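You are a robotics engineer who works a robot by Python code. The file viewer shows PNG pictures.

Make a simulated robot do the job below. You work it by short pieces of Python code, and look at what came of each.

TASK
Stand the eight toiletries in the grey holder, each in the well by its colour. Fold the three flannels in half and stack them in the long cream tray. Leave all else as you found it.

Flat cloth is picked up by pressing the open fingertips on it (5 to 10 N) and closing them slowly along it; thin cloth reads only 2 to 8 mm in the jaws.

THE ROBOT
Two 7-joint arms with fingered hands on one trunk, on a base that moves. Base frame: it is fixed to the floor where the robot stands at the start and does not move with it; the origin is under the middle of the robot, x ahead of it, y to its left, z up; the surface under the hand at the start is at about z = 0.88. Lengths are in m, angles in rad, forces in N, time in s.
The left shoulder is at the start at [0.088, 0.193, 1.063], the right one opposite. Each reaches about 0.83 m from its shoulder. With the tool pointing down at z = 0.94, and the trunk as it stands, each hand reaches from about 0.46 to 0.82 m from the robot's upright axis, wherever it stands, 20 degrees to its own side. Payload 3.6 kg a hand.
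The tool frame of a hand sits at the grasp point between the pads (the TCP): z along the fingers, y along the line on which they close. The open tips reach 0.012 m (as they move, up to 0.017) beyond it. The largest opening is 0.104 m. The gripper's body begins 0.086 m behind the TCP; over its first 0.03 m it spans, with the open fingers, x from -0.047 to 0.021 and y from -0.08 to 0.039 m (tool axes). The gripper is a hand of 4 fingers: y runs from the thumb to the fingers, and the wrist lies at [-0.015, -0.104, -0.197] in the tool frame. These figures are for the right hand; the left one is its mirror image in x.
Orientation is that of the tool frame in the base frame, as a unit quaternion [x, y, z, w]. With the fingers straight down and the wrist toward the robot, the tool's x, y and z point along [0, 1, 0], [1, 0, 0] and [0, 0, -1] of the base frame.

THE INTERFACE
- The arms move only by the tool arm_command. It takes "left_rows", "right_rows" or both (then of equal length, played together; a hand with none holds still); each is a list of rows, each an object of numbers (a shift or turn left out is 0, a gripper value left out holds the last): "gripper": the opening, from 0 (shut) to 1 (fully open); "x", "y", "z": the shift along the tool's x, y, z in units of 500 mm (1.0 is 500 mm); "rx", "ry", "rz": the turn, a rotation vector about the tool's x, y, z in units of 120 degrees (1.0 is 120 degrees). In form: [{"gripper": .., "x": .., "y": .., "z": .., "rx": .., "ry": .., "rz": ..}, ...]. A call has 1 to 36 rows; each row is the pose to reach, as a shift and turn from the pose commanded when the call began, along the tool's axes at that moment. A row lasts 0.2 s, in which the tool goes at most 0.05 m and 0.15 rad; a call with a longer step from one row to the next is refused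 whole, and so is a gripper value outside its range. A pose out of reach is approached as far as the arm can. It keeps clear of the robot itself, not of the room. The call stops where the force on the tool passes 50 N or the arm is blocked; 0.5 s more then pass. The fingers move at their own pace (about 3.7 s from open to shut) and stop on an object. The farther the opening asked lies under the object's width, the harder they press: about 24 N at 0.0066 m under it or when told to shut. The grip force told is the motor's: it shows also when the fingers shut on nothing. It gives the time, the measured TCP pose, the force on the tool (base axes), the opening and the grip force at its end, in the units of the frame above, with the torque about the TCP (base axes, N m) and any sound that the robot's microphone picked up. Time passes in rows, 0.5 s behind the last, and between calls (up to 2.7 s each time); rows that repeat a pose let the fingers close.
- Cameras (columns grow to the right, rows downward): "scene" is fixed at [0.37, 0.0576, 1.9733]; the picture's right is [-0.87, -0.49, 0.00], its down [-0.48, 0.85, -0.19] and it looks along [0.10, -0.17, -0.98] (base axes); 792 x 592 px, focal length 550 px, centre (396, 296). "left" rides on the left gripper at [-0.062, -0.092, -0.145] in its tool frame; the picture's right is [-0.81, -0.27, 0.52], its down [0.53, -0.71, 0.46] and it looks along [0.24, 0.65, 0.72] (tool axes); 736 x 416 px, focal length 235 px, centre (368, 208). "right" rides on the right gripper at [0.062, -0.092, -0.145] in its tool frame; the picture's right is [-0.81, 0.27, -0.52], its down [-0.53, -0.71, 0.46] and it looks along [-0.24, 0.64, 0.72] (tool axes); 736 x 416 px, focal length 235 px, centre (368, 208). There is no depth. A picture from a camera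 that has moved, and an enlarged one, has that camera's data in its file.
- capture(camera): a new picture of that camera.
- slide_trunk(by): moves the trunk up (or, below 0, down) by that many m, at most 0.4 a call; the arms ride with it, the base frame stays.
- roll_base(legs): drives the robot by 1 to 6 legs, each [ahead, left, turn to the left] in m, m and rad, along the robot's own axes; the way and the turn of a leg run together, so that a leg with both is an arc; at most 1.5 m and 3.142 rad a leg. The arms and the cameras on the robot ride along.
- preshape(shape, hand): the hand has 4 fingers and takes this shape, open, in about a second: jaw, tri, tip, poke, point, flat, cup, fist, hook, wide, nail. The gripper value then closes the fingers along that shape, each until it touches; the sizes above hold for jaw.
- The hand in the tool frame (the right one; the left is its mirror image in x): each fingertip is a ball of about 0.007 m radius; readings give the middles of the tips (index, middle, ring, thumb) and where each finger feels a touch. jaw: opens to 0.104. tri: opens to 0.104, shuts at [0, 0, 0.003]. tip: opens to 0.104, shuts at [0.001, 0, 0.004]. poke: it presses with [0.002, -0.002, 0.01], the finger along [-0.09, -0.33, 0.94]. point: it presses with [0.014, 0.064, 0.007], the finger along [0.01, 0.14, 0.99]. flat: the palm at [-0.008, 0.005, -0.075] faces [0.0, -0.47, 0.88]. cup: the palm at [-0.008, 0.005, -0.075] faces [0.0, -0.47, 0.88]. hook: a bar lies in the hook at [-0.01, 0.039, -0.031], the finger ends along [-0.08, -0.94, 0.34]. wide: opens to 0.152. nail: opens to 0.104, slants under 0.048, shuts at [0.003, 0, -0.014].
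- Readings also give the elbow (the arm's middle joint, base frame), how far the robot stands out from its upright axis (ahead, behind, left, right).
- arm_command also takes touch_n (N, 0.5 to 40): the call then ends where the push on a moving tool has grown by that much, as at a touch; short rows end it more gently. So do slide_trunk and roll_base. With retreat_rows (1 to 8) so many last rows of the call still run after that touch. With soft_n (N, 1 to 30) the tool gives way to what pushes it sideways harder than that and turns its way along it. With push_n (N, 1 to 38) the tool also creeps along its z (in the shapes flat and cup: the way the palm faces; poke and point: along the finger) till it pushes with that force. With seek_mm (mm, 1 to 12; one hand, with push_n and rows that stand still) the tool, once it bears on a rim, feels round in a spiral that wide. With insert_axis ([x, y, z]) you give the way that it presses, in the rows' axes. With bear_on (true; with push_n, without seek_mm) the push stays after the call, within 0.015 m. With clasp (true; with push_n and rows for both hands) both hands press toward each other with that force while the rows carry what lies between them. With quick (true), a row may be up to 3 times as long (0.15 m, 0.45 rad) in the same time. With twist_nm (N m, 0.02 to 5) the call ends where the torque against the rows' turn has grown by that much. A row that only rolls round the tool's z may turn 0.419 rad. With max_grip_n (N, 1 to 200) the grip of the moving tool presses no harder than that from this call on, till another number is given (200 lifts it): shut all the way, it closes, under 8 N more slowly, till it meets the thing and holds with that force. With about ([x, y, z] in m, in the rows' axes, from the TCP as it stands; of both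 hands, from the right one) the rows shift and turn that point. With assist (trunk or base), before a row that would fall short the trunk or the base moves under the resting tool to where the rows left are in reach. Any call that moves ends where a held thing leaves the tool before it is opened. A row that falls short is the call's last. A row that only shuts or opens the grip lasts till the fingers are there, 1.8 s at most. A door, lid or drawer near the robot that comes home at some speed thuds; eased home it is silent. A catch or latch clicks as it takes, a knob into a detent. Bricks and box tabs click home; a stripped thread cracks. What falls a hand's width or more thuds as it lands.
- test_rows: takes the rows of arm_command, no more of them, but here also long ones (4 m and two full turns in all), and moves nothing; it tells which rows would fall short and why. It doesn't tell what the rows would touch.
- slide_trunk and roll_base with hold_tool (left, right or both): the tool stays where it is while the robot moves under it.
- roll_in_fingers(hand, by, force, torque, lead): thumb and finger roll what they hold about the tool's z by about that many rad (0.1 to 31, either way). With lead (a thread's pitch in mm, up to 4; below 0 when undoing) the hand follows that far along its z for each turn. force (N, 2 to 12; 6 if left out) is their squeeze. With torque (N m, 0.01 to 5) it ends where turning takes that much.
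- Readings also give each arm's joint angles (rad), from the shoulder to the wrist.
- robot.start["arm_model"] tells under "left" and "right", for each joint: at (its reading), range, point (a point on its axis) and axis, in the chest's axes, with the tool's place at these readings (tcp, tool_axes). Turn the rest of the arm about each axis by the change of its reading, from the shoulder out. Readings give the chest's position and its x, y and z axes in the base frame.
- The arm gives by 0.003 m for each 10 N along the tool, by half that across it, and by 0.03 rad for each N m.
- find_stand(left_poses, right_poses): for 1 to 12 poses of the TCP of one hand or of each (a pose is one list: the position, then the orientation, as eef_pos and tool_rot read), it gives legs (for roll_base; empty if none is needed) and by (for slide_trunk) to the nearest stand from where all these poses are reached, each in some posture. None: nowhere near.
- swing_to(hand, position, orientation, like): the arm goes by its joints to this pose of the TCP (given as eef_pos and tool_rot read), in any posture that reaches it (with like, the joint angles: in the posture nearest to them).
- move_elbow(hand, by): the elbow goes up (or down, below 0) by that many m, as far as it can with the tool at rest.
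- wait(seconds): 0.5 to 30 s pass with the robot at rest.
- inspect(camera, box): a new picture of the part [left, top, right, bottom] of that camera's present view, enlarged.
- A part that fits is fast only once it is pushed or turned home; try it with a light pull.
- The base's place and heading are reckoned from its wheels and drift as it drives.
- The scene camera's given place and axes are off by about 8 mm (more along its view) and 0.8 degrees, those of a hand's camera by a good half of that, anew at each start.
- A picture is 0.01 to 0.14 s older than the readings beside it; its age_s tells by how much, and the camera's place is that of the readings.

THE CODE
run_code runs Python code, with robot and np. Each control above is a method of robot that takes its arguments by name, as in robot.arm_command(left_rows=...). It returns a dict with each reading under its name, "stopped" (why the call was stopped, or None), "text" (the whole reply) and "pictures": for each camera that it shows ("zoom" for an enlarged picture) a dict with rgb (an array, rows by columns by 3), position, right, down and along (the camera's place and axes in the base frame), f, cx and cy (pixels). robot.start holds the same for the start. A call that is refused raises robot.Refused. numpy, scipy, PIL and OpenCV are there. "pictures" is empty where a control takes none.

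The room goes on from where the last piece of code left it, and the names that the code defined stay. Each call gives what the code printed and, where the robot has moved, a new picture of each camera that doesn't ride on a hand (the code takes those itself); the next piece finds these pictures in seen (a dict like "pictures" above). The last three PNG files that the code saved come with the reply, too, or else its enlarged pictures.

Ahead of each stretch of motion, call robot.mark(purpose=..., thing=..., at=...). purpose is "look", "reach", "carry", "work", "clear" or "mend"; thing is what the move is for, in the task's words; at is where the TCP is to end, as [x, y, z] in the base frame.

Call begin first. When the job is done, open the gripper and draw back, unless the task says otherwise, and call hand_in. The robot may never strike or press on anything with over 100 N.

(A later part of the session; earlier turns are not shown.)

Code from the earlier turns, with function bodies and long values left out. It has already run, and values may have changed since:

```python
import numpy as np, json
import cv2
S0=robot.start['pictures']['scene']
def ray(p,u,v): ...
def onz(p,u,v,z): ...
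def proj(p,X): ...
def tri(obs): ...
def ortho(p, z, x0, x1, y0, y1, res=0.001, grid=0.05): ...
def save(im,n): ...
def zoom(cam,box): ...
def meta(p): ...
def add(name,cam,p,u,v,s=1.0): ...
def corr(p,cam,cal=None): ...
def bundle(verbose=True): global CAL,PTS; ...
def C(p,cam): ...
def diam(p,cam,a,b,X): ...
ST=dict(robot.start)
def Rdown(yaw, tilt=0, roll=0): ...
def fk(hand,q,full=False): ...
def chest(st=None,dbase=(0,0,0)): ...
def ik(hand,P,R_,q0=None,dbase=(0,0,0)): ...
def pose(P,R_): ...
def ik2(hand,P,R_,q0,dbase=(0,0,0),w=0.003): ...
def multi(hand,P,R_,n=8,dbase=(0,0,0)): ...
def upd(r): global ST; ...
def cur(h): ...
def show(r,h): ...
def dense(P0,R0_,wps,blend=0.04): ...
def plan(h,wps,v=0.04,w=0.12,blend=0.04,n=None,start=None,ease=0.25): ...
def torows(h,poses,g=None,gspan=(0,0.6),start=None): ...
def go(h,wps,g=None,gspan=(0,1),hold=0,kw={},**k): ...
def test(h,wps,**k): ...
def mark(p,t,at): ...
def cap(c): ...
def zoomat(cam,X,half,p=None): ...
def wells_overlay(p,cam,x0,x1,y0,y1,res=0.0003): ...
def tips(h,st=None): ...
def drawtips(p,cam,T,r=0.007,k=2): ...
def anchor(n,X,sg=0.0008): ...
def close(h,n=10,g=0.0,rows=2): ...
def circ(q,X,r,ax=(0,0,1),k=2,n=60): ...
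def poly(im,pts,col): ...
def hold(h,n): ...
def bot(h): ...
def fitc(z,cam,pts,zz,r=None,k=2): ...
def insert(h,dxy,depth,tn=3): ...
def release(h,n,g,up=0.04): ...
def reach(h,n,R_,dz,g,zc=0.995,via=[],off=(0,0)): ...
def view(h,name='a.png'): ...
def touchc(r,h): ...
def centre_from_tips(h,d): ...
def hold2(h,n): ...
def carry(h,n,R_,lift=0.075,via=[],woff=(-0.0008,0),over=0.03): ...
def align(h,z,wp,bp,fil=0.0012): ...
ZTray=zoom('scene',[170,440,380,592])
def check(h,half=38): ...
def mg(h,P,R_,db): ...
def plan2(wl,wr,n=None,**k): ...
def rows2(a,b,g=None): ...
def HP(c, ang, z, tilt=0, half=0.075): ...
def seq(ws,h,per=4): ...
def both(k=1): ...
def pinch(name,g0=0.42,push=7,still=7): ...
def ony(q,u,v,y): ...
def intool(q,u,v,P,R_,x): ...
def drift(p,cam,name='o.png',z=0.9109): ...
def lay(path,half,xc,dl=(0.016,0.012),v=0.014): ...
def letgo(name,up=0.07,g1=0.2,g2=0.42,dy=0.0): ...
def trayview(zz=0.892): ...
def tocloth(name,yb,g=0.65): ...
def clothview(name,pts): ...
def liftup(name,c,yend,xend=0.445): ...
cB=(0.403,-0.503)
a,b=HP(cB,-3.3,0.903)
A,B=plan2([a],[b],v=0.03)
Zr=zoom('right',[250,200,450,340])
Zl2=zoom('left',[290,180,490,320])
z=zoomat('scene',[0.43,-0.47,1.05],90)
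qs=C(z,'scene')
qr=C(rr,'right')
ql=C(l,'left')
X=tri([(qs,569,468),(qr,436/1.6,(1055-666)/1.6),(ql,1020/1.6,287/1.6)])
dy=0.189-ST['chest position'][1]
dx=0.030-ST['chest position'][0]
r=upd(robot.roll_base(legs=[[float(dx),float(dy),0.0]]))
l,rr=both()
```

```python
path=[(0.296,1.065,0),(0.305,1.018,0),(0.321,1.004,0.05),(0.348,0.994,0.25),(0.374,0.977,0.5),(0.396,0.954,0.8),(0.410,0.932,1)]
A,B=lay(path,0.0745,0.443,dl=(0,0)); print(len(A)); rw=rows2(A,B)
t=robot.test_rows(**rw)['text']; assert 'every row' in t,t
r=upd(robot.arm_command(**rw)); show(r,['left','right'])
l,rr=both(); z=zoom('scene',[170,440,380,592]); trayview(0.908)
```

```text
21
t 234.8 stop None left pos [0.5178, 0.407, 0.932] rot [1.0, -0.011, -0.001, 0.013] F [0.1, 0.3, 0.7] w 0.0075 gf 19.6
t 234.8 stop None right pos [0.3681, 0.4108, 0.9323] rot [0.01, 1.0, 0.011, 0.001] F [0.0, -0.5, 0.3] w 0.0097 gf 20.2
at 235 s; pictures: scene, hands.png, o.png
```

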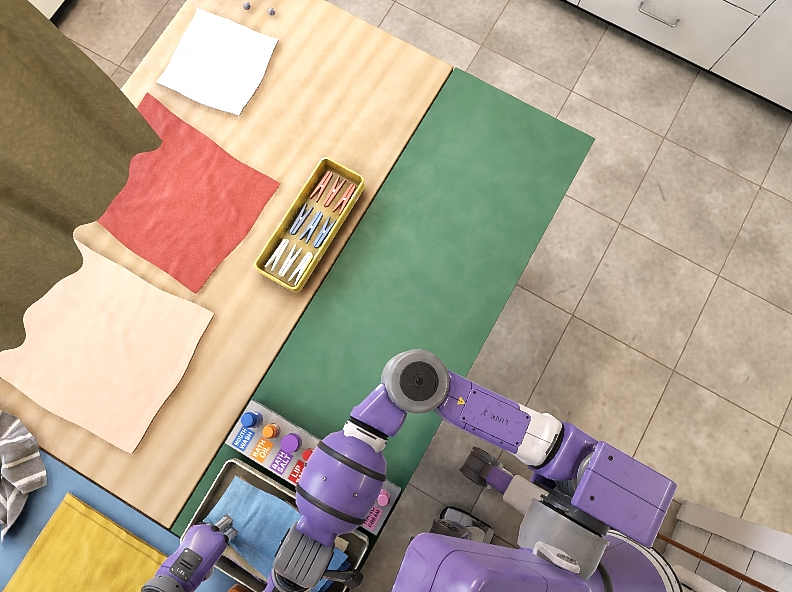

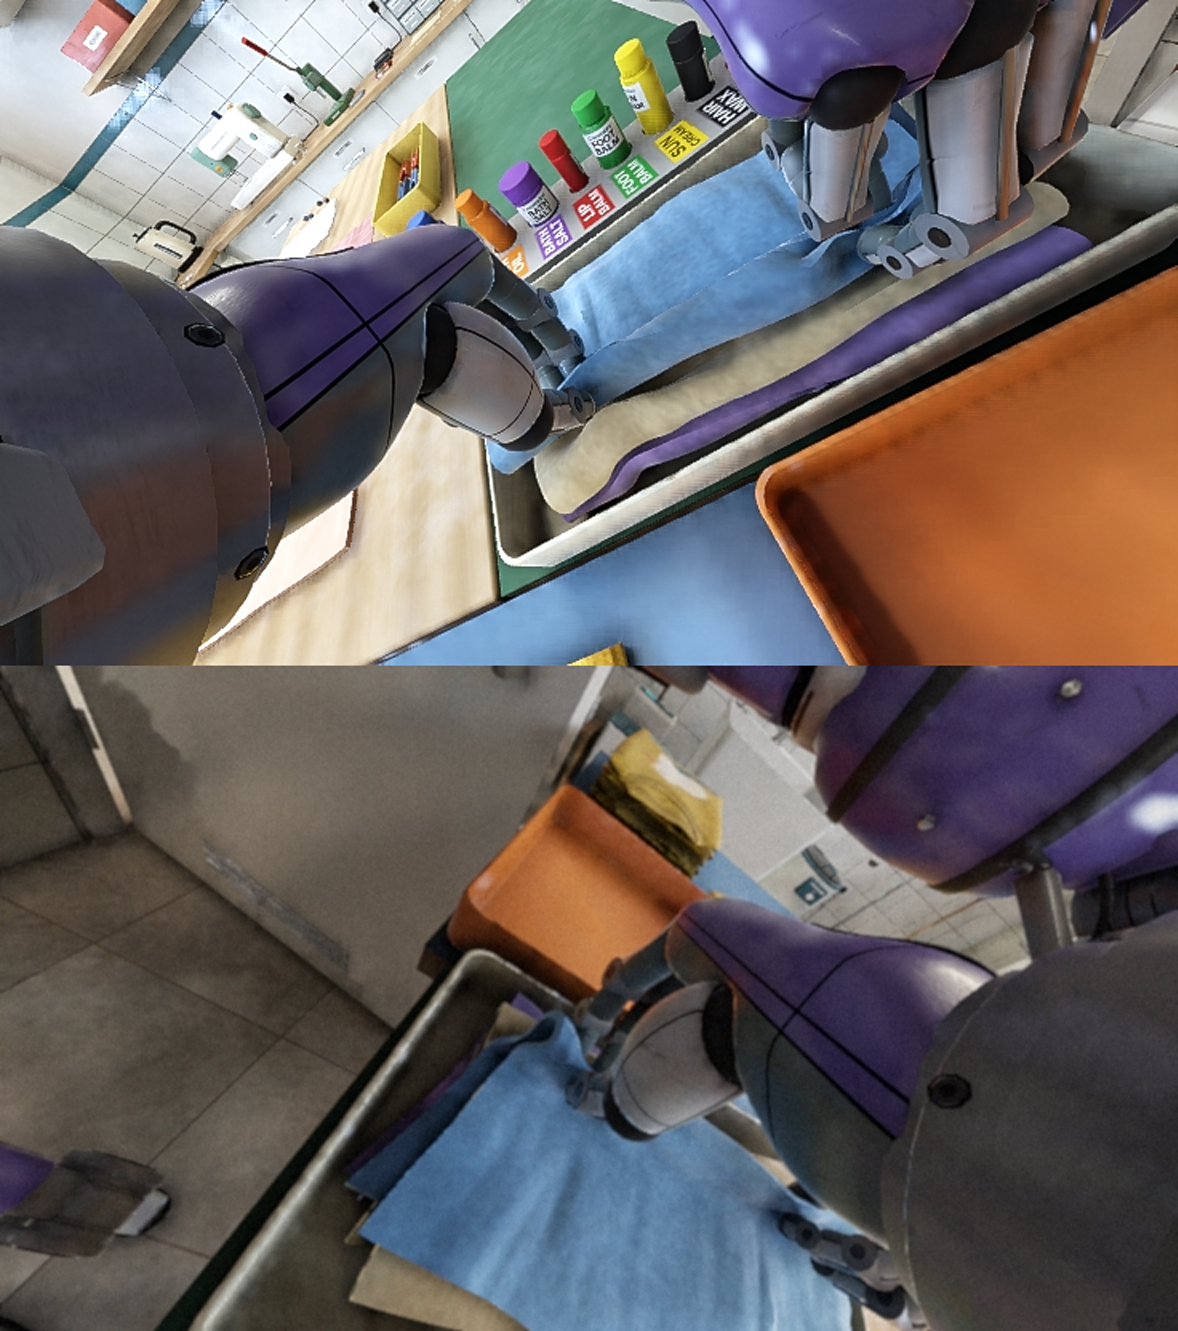

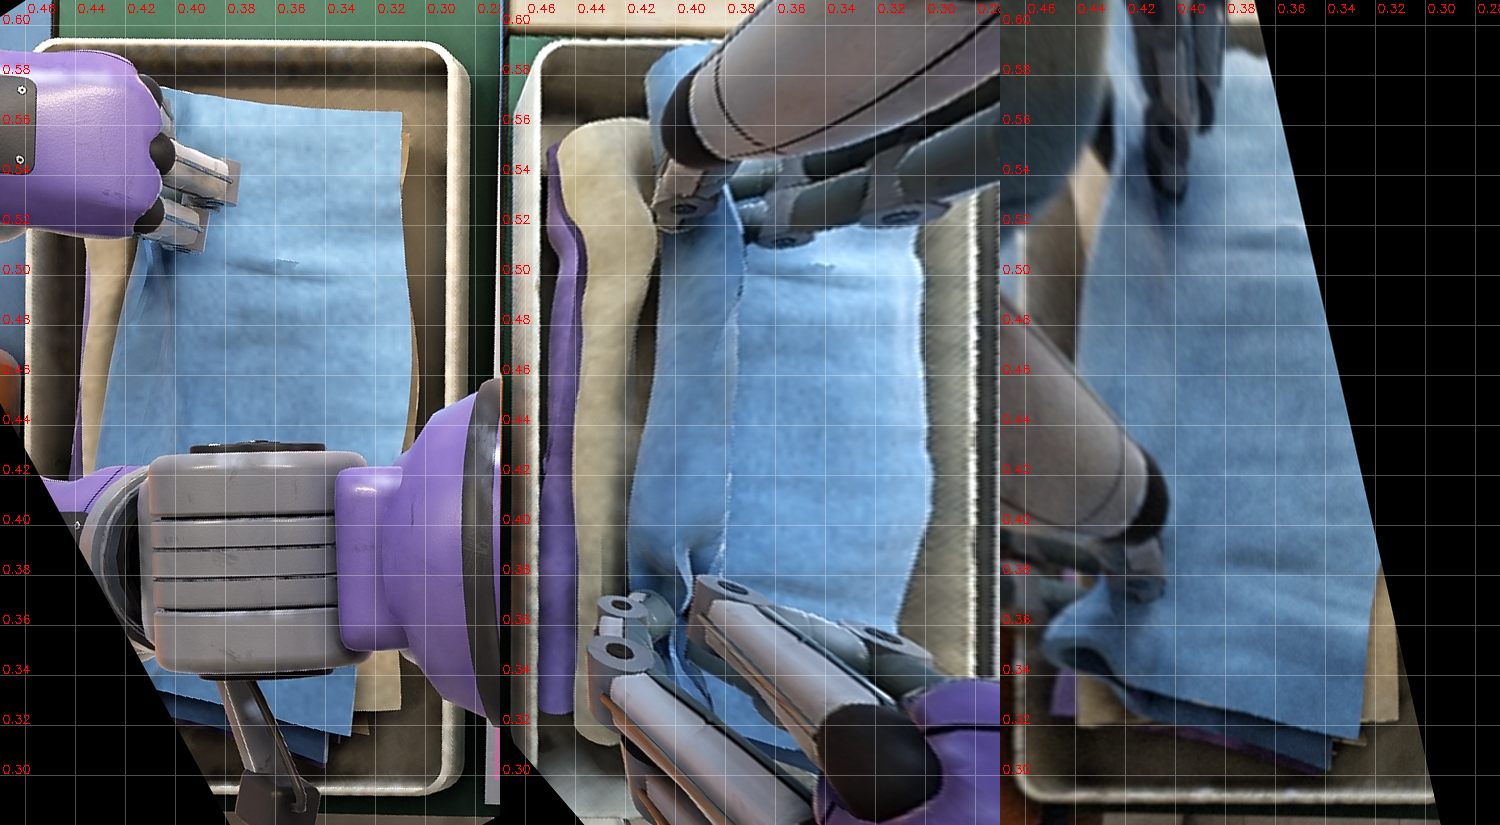

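```python
r=letgo('blue',up=0.075,dy=0.006)
l,rr=both(); z=zoom('scene',[170,440,380,592]); trayview(0.908)
```

```text
t 237.7 stop None left pos [0.5179, 0.4135, 1.0071] rot [1.0, -0.01, -0.001, 0.013] F [0.5, 0.4, 0.6] w 0.0411 gf 0.0
t 237.7 stop None right pos [0.3681, 0.416, 1.0067] rot [0.01, 1.0, 0.011, 0.001] F [-0.1, -0.4, 0.1] w 0.043 gf 0.1
at 238 s; pictures: scene, hands.png, o.png
```

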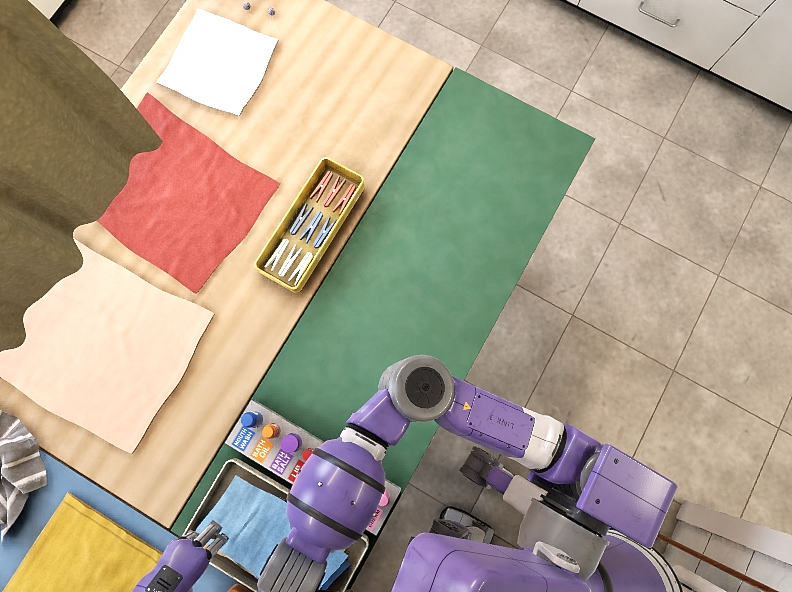

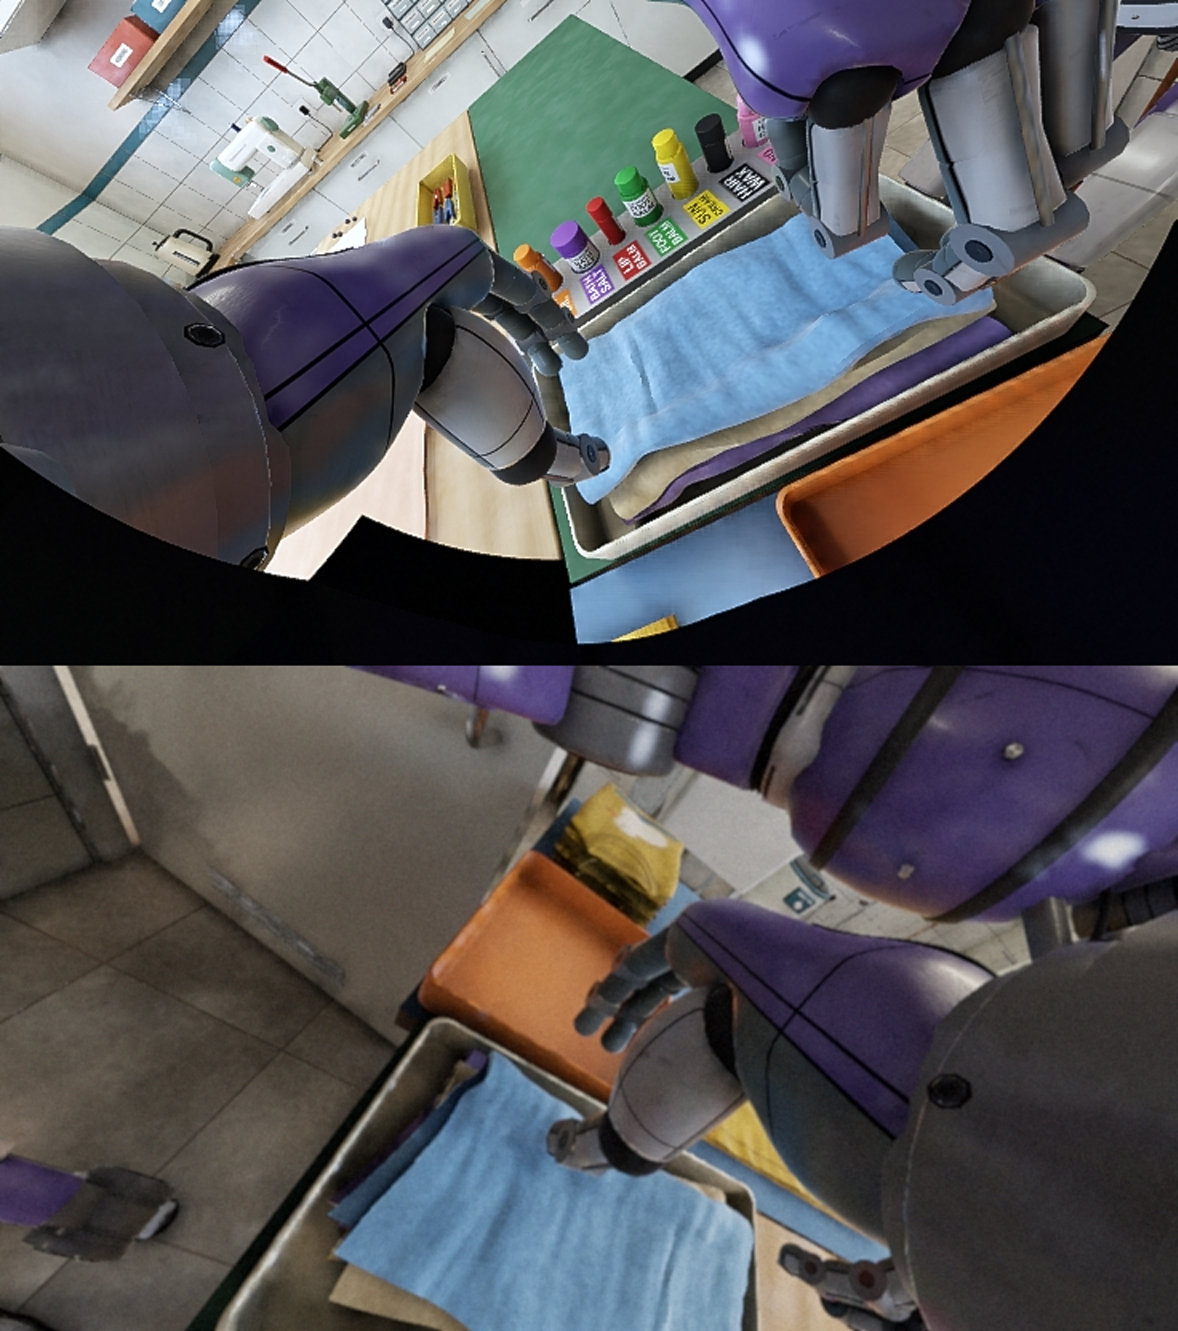

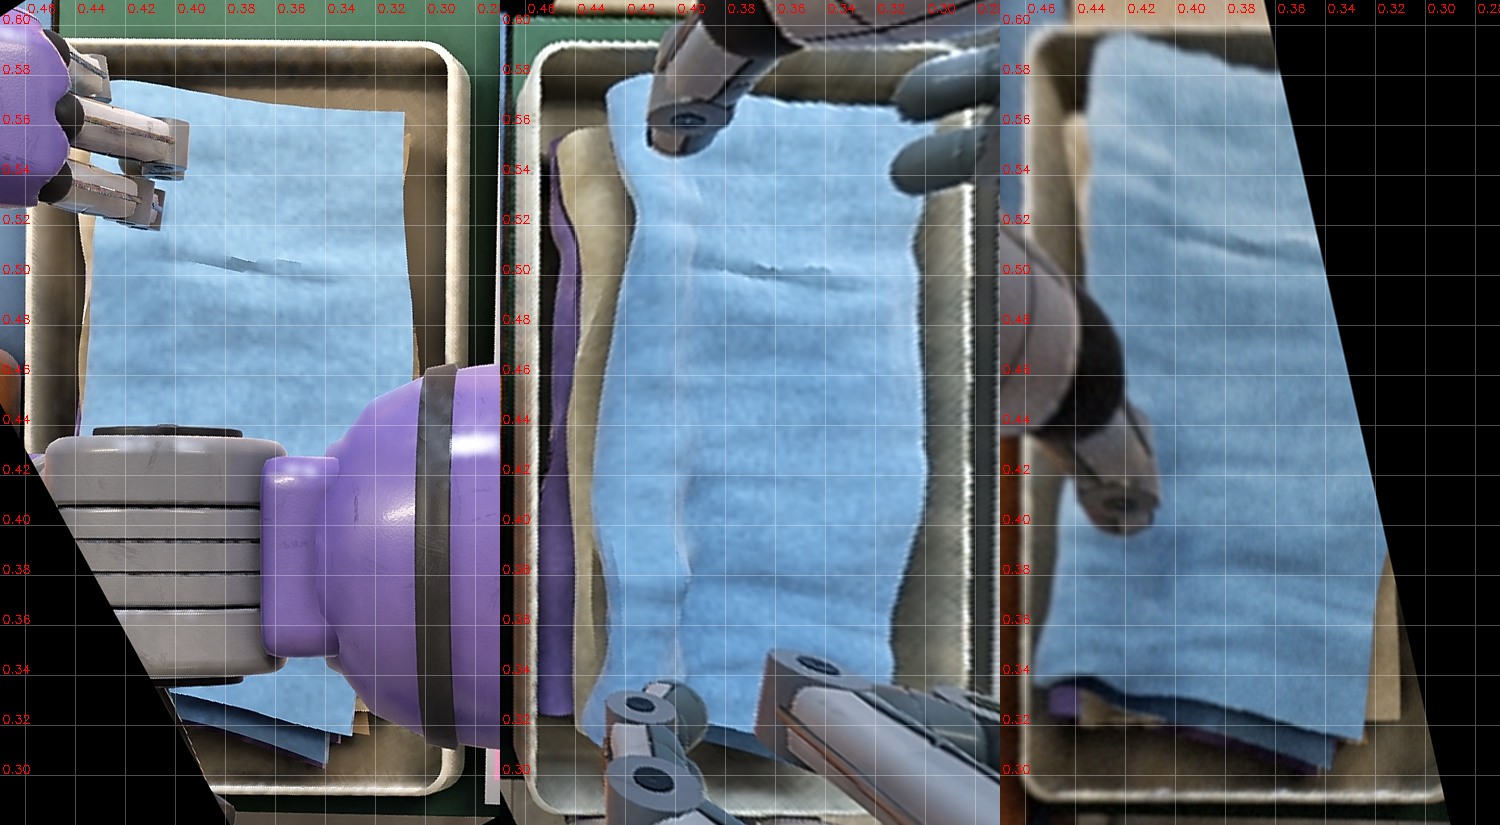

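```python
ql=C(l,'left');qr=C(rr,'right')
print('blue far fold',tri([(ql,588/1.6,500/1.6),(qr,748/1.6,(1228-666)/1.6)]),'near fold',tri([(ql,993/1.6,300/1.6),(qr,492/1.6,(1055-666)/1.6)]))
TLc=np.array([0.50,0.30,1.07]);TRc=np.array([0.42,0.04,1.07])
mark('clear','blue flannel',TLc-[0,0.4,0])
Pl,Rl_=cur('left');Pr,Rr_=cur('right')
A,B=plan2([(TLc,Rdown(-75))],[(Pr+[0.02,-0.08,0.05],Rr_),(TRc,Rdown(60))],blend=0.06); rw=rows2(A,B,1.0)
t=robot.test_rows(**rw)['text']; assert 'every row' in t,t
r=upd(robot.arm_command(**rw)); show(r,['left','right']); print(r['stands out'])
r=upd(robot.roll_base(legs=[[0.0,-0.4,0.0]])); show(r,['left','right'])
z=zoom('scene',[170,395,420,592]); save(cv2.resize(z['rgb'],None,fx=1.6,fy=1.6,interpolation=cv2.INTER_CUBIC),'z.png')
Sf=cap('scene'); save(np.hstack([S0['rgb'],Sf['rgb']]),'cmp.png')
save(np.hstack([ortho(C(ZTray,'scene'),0.917,0.27,0.63,0.16,0.48,res=0.0005,grid=0.02),ortho(C(z,'scene'),0.917,0.27,0.63,0.16,0.48,res=0.0005,grid=0.02)]),'o.png')
```

```text
blue far fold (array([0.5741, 0.424 , 0.9172]), [array([-3.7, -1.3]), array([-3. , -2.7])]) near fold (array([0.3321, 0.4423, 0.9317]), [array([-4.7,  0.5]), array([-0.8, -2.3])])
t 241.0 stop None left pos [0.4995, 0.3003, 1.0699] rot [0.992, 0.13, 0.001, 0.002] F [0.3, 0.4, 0.7] w 0.0984 gf 0.0
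t 241.0 stop None right pos [0.4201, 0.0396, 1.0683] rot [0.258, 0.966, 0.0, -0.002] F [-0.3, 0.1, 0.2] w 0.0972 gf 0.0
[0.59, 0.28, 0.46, 0.52]
t 244.9 stop None left pos [0.4997, -0.0977, 1.0699] rot [0.992, 0.129, 0.001, 0.001] F [0.1, 0.3, 0.6] w 0.0984 gf 0.2
t 244.9 stop None right pos [0.4202, -0.3575, 1.0682] rot [0.258, 0.966, 0.0, -0.002] F [-0.3, -0.2, -0.1] w 0.0972 gf 0.1
at 246 s; pictures: scene, z.png, cmp.png, o.png
```

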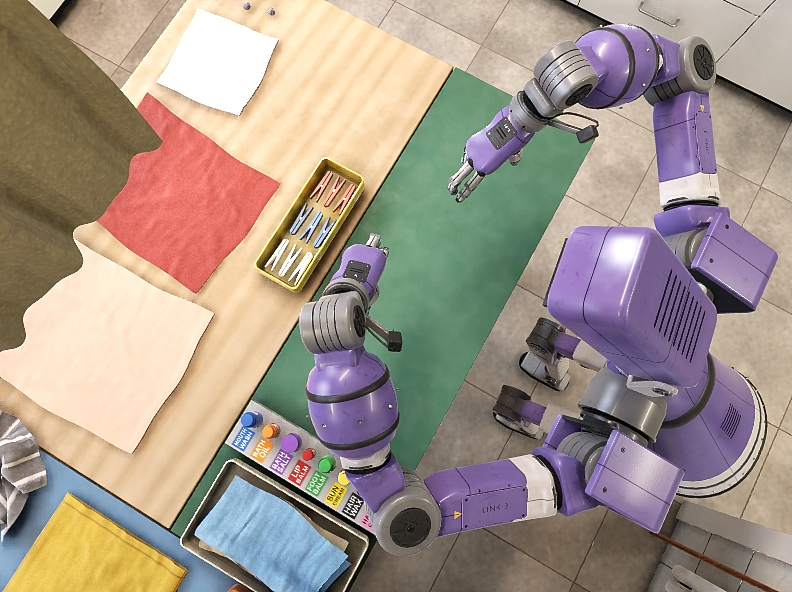

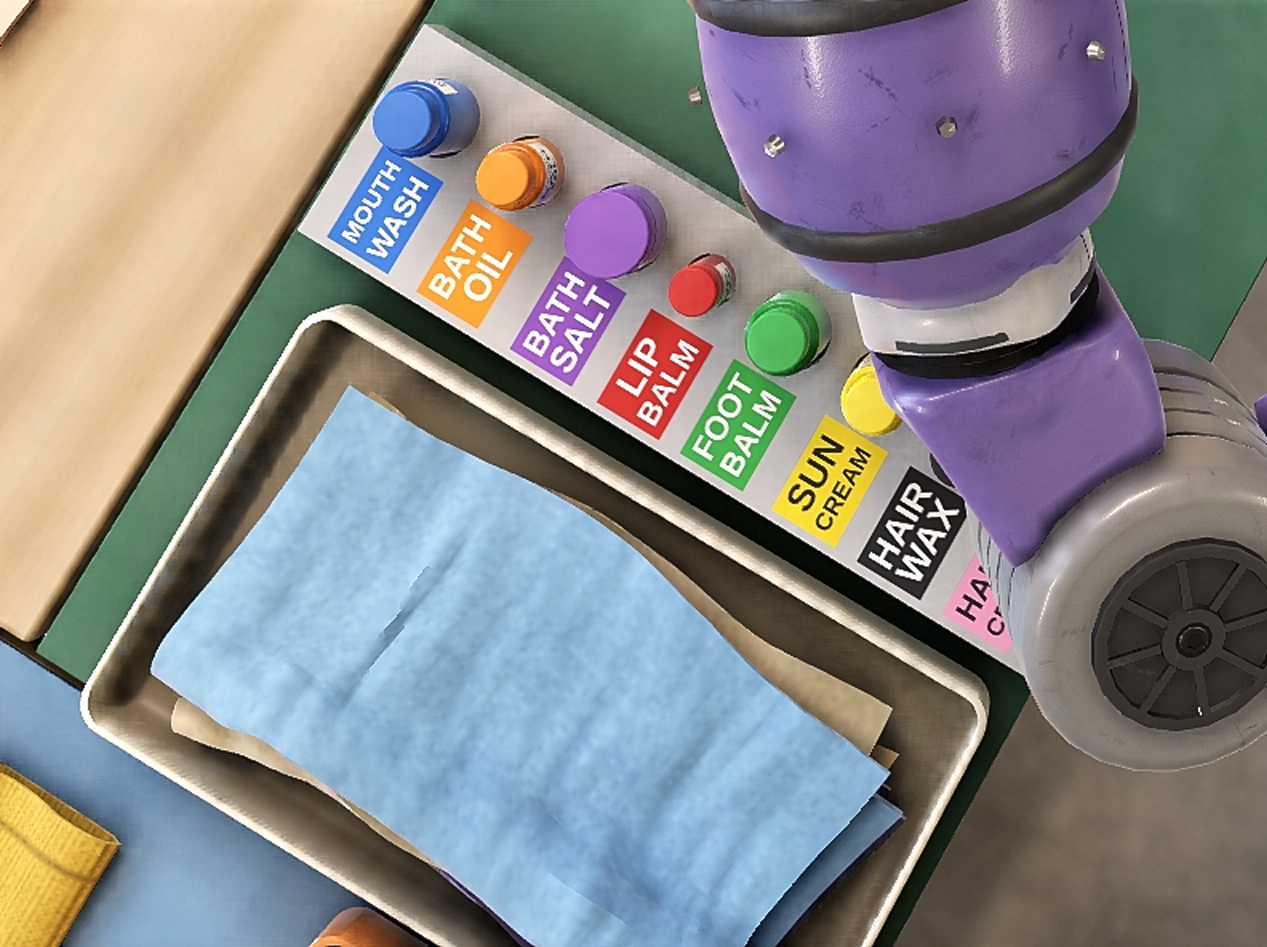

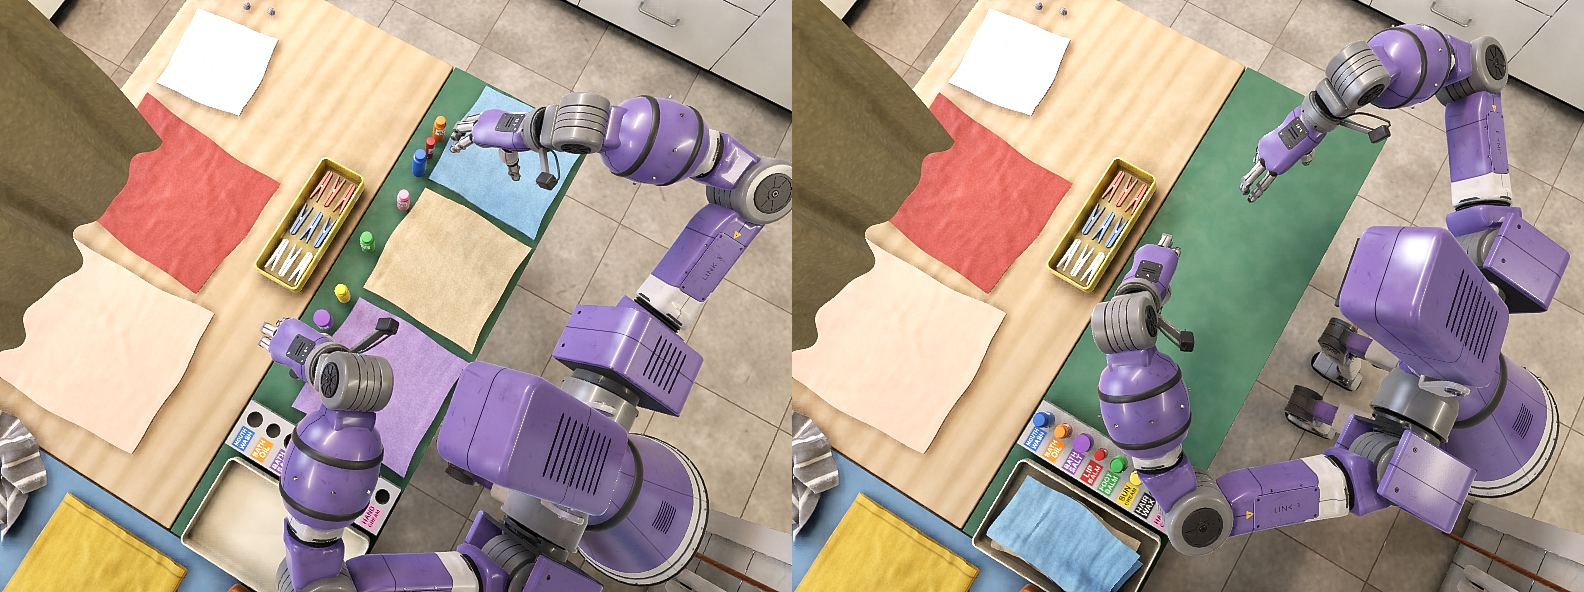

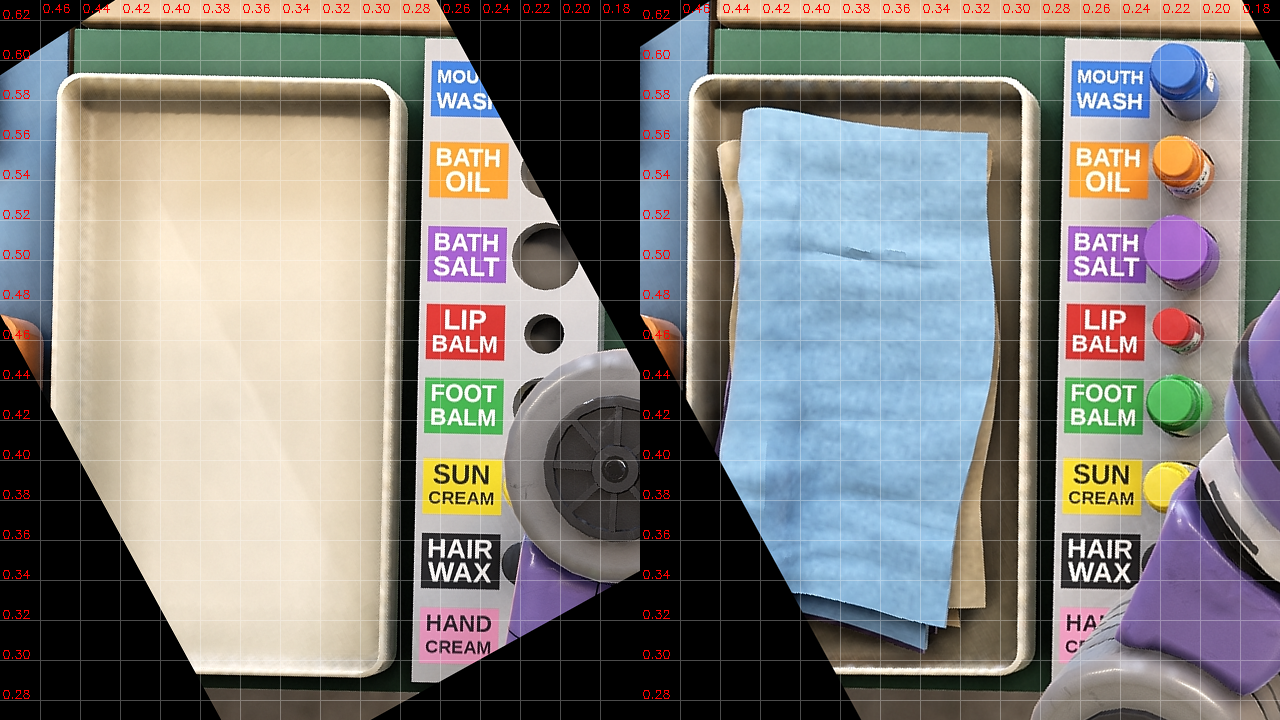

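```python
z=zoomat('right',[0.44,0.25,0.93],45); save(cv2.resize(z['rgb'],None,fx=2,fy=2,interpolation=cv2.INTER_CUBIC),'a.png'); print(ST['left_elbow'])
```

```text
[0.291, 0.18, 1.14]
at 248 s; pictures: a.png
```

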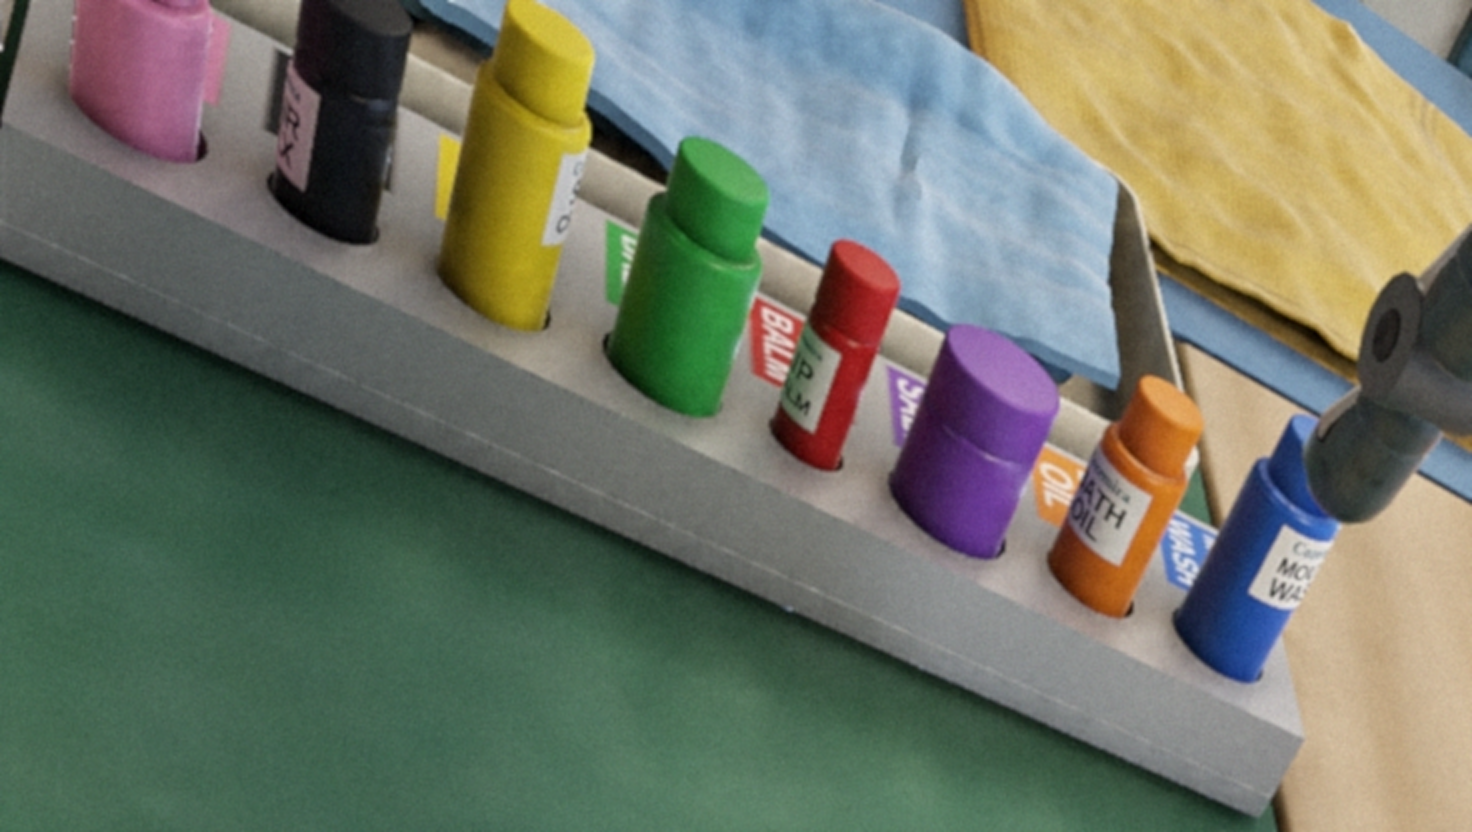

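Request:
hand_in()

```text
Handed in.
```

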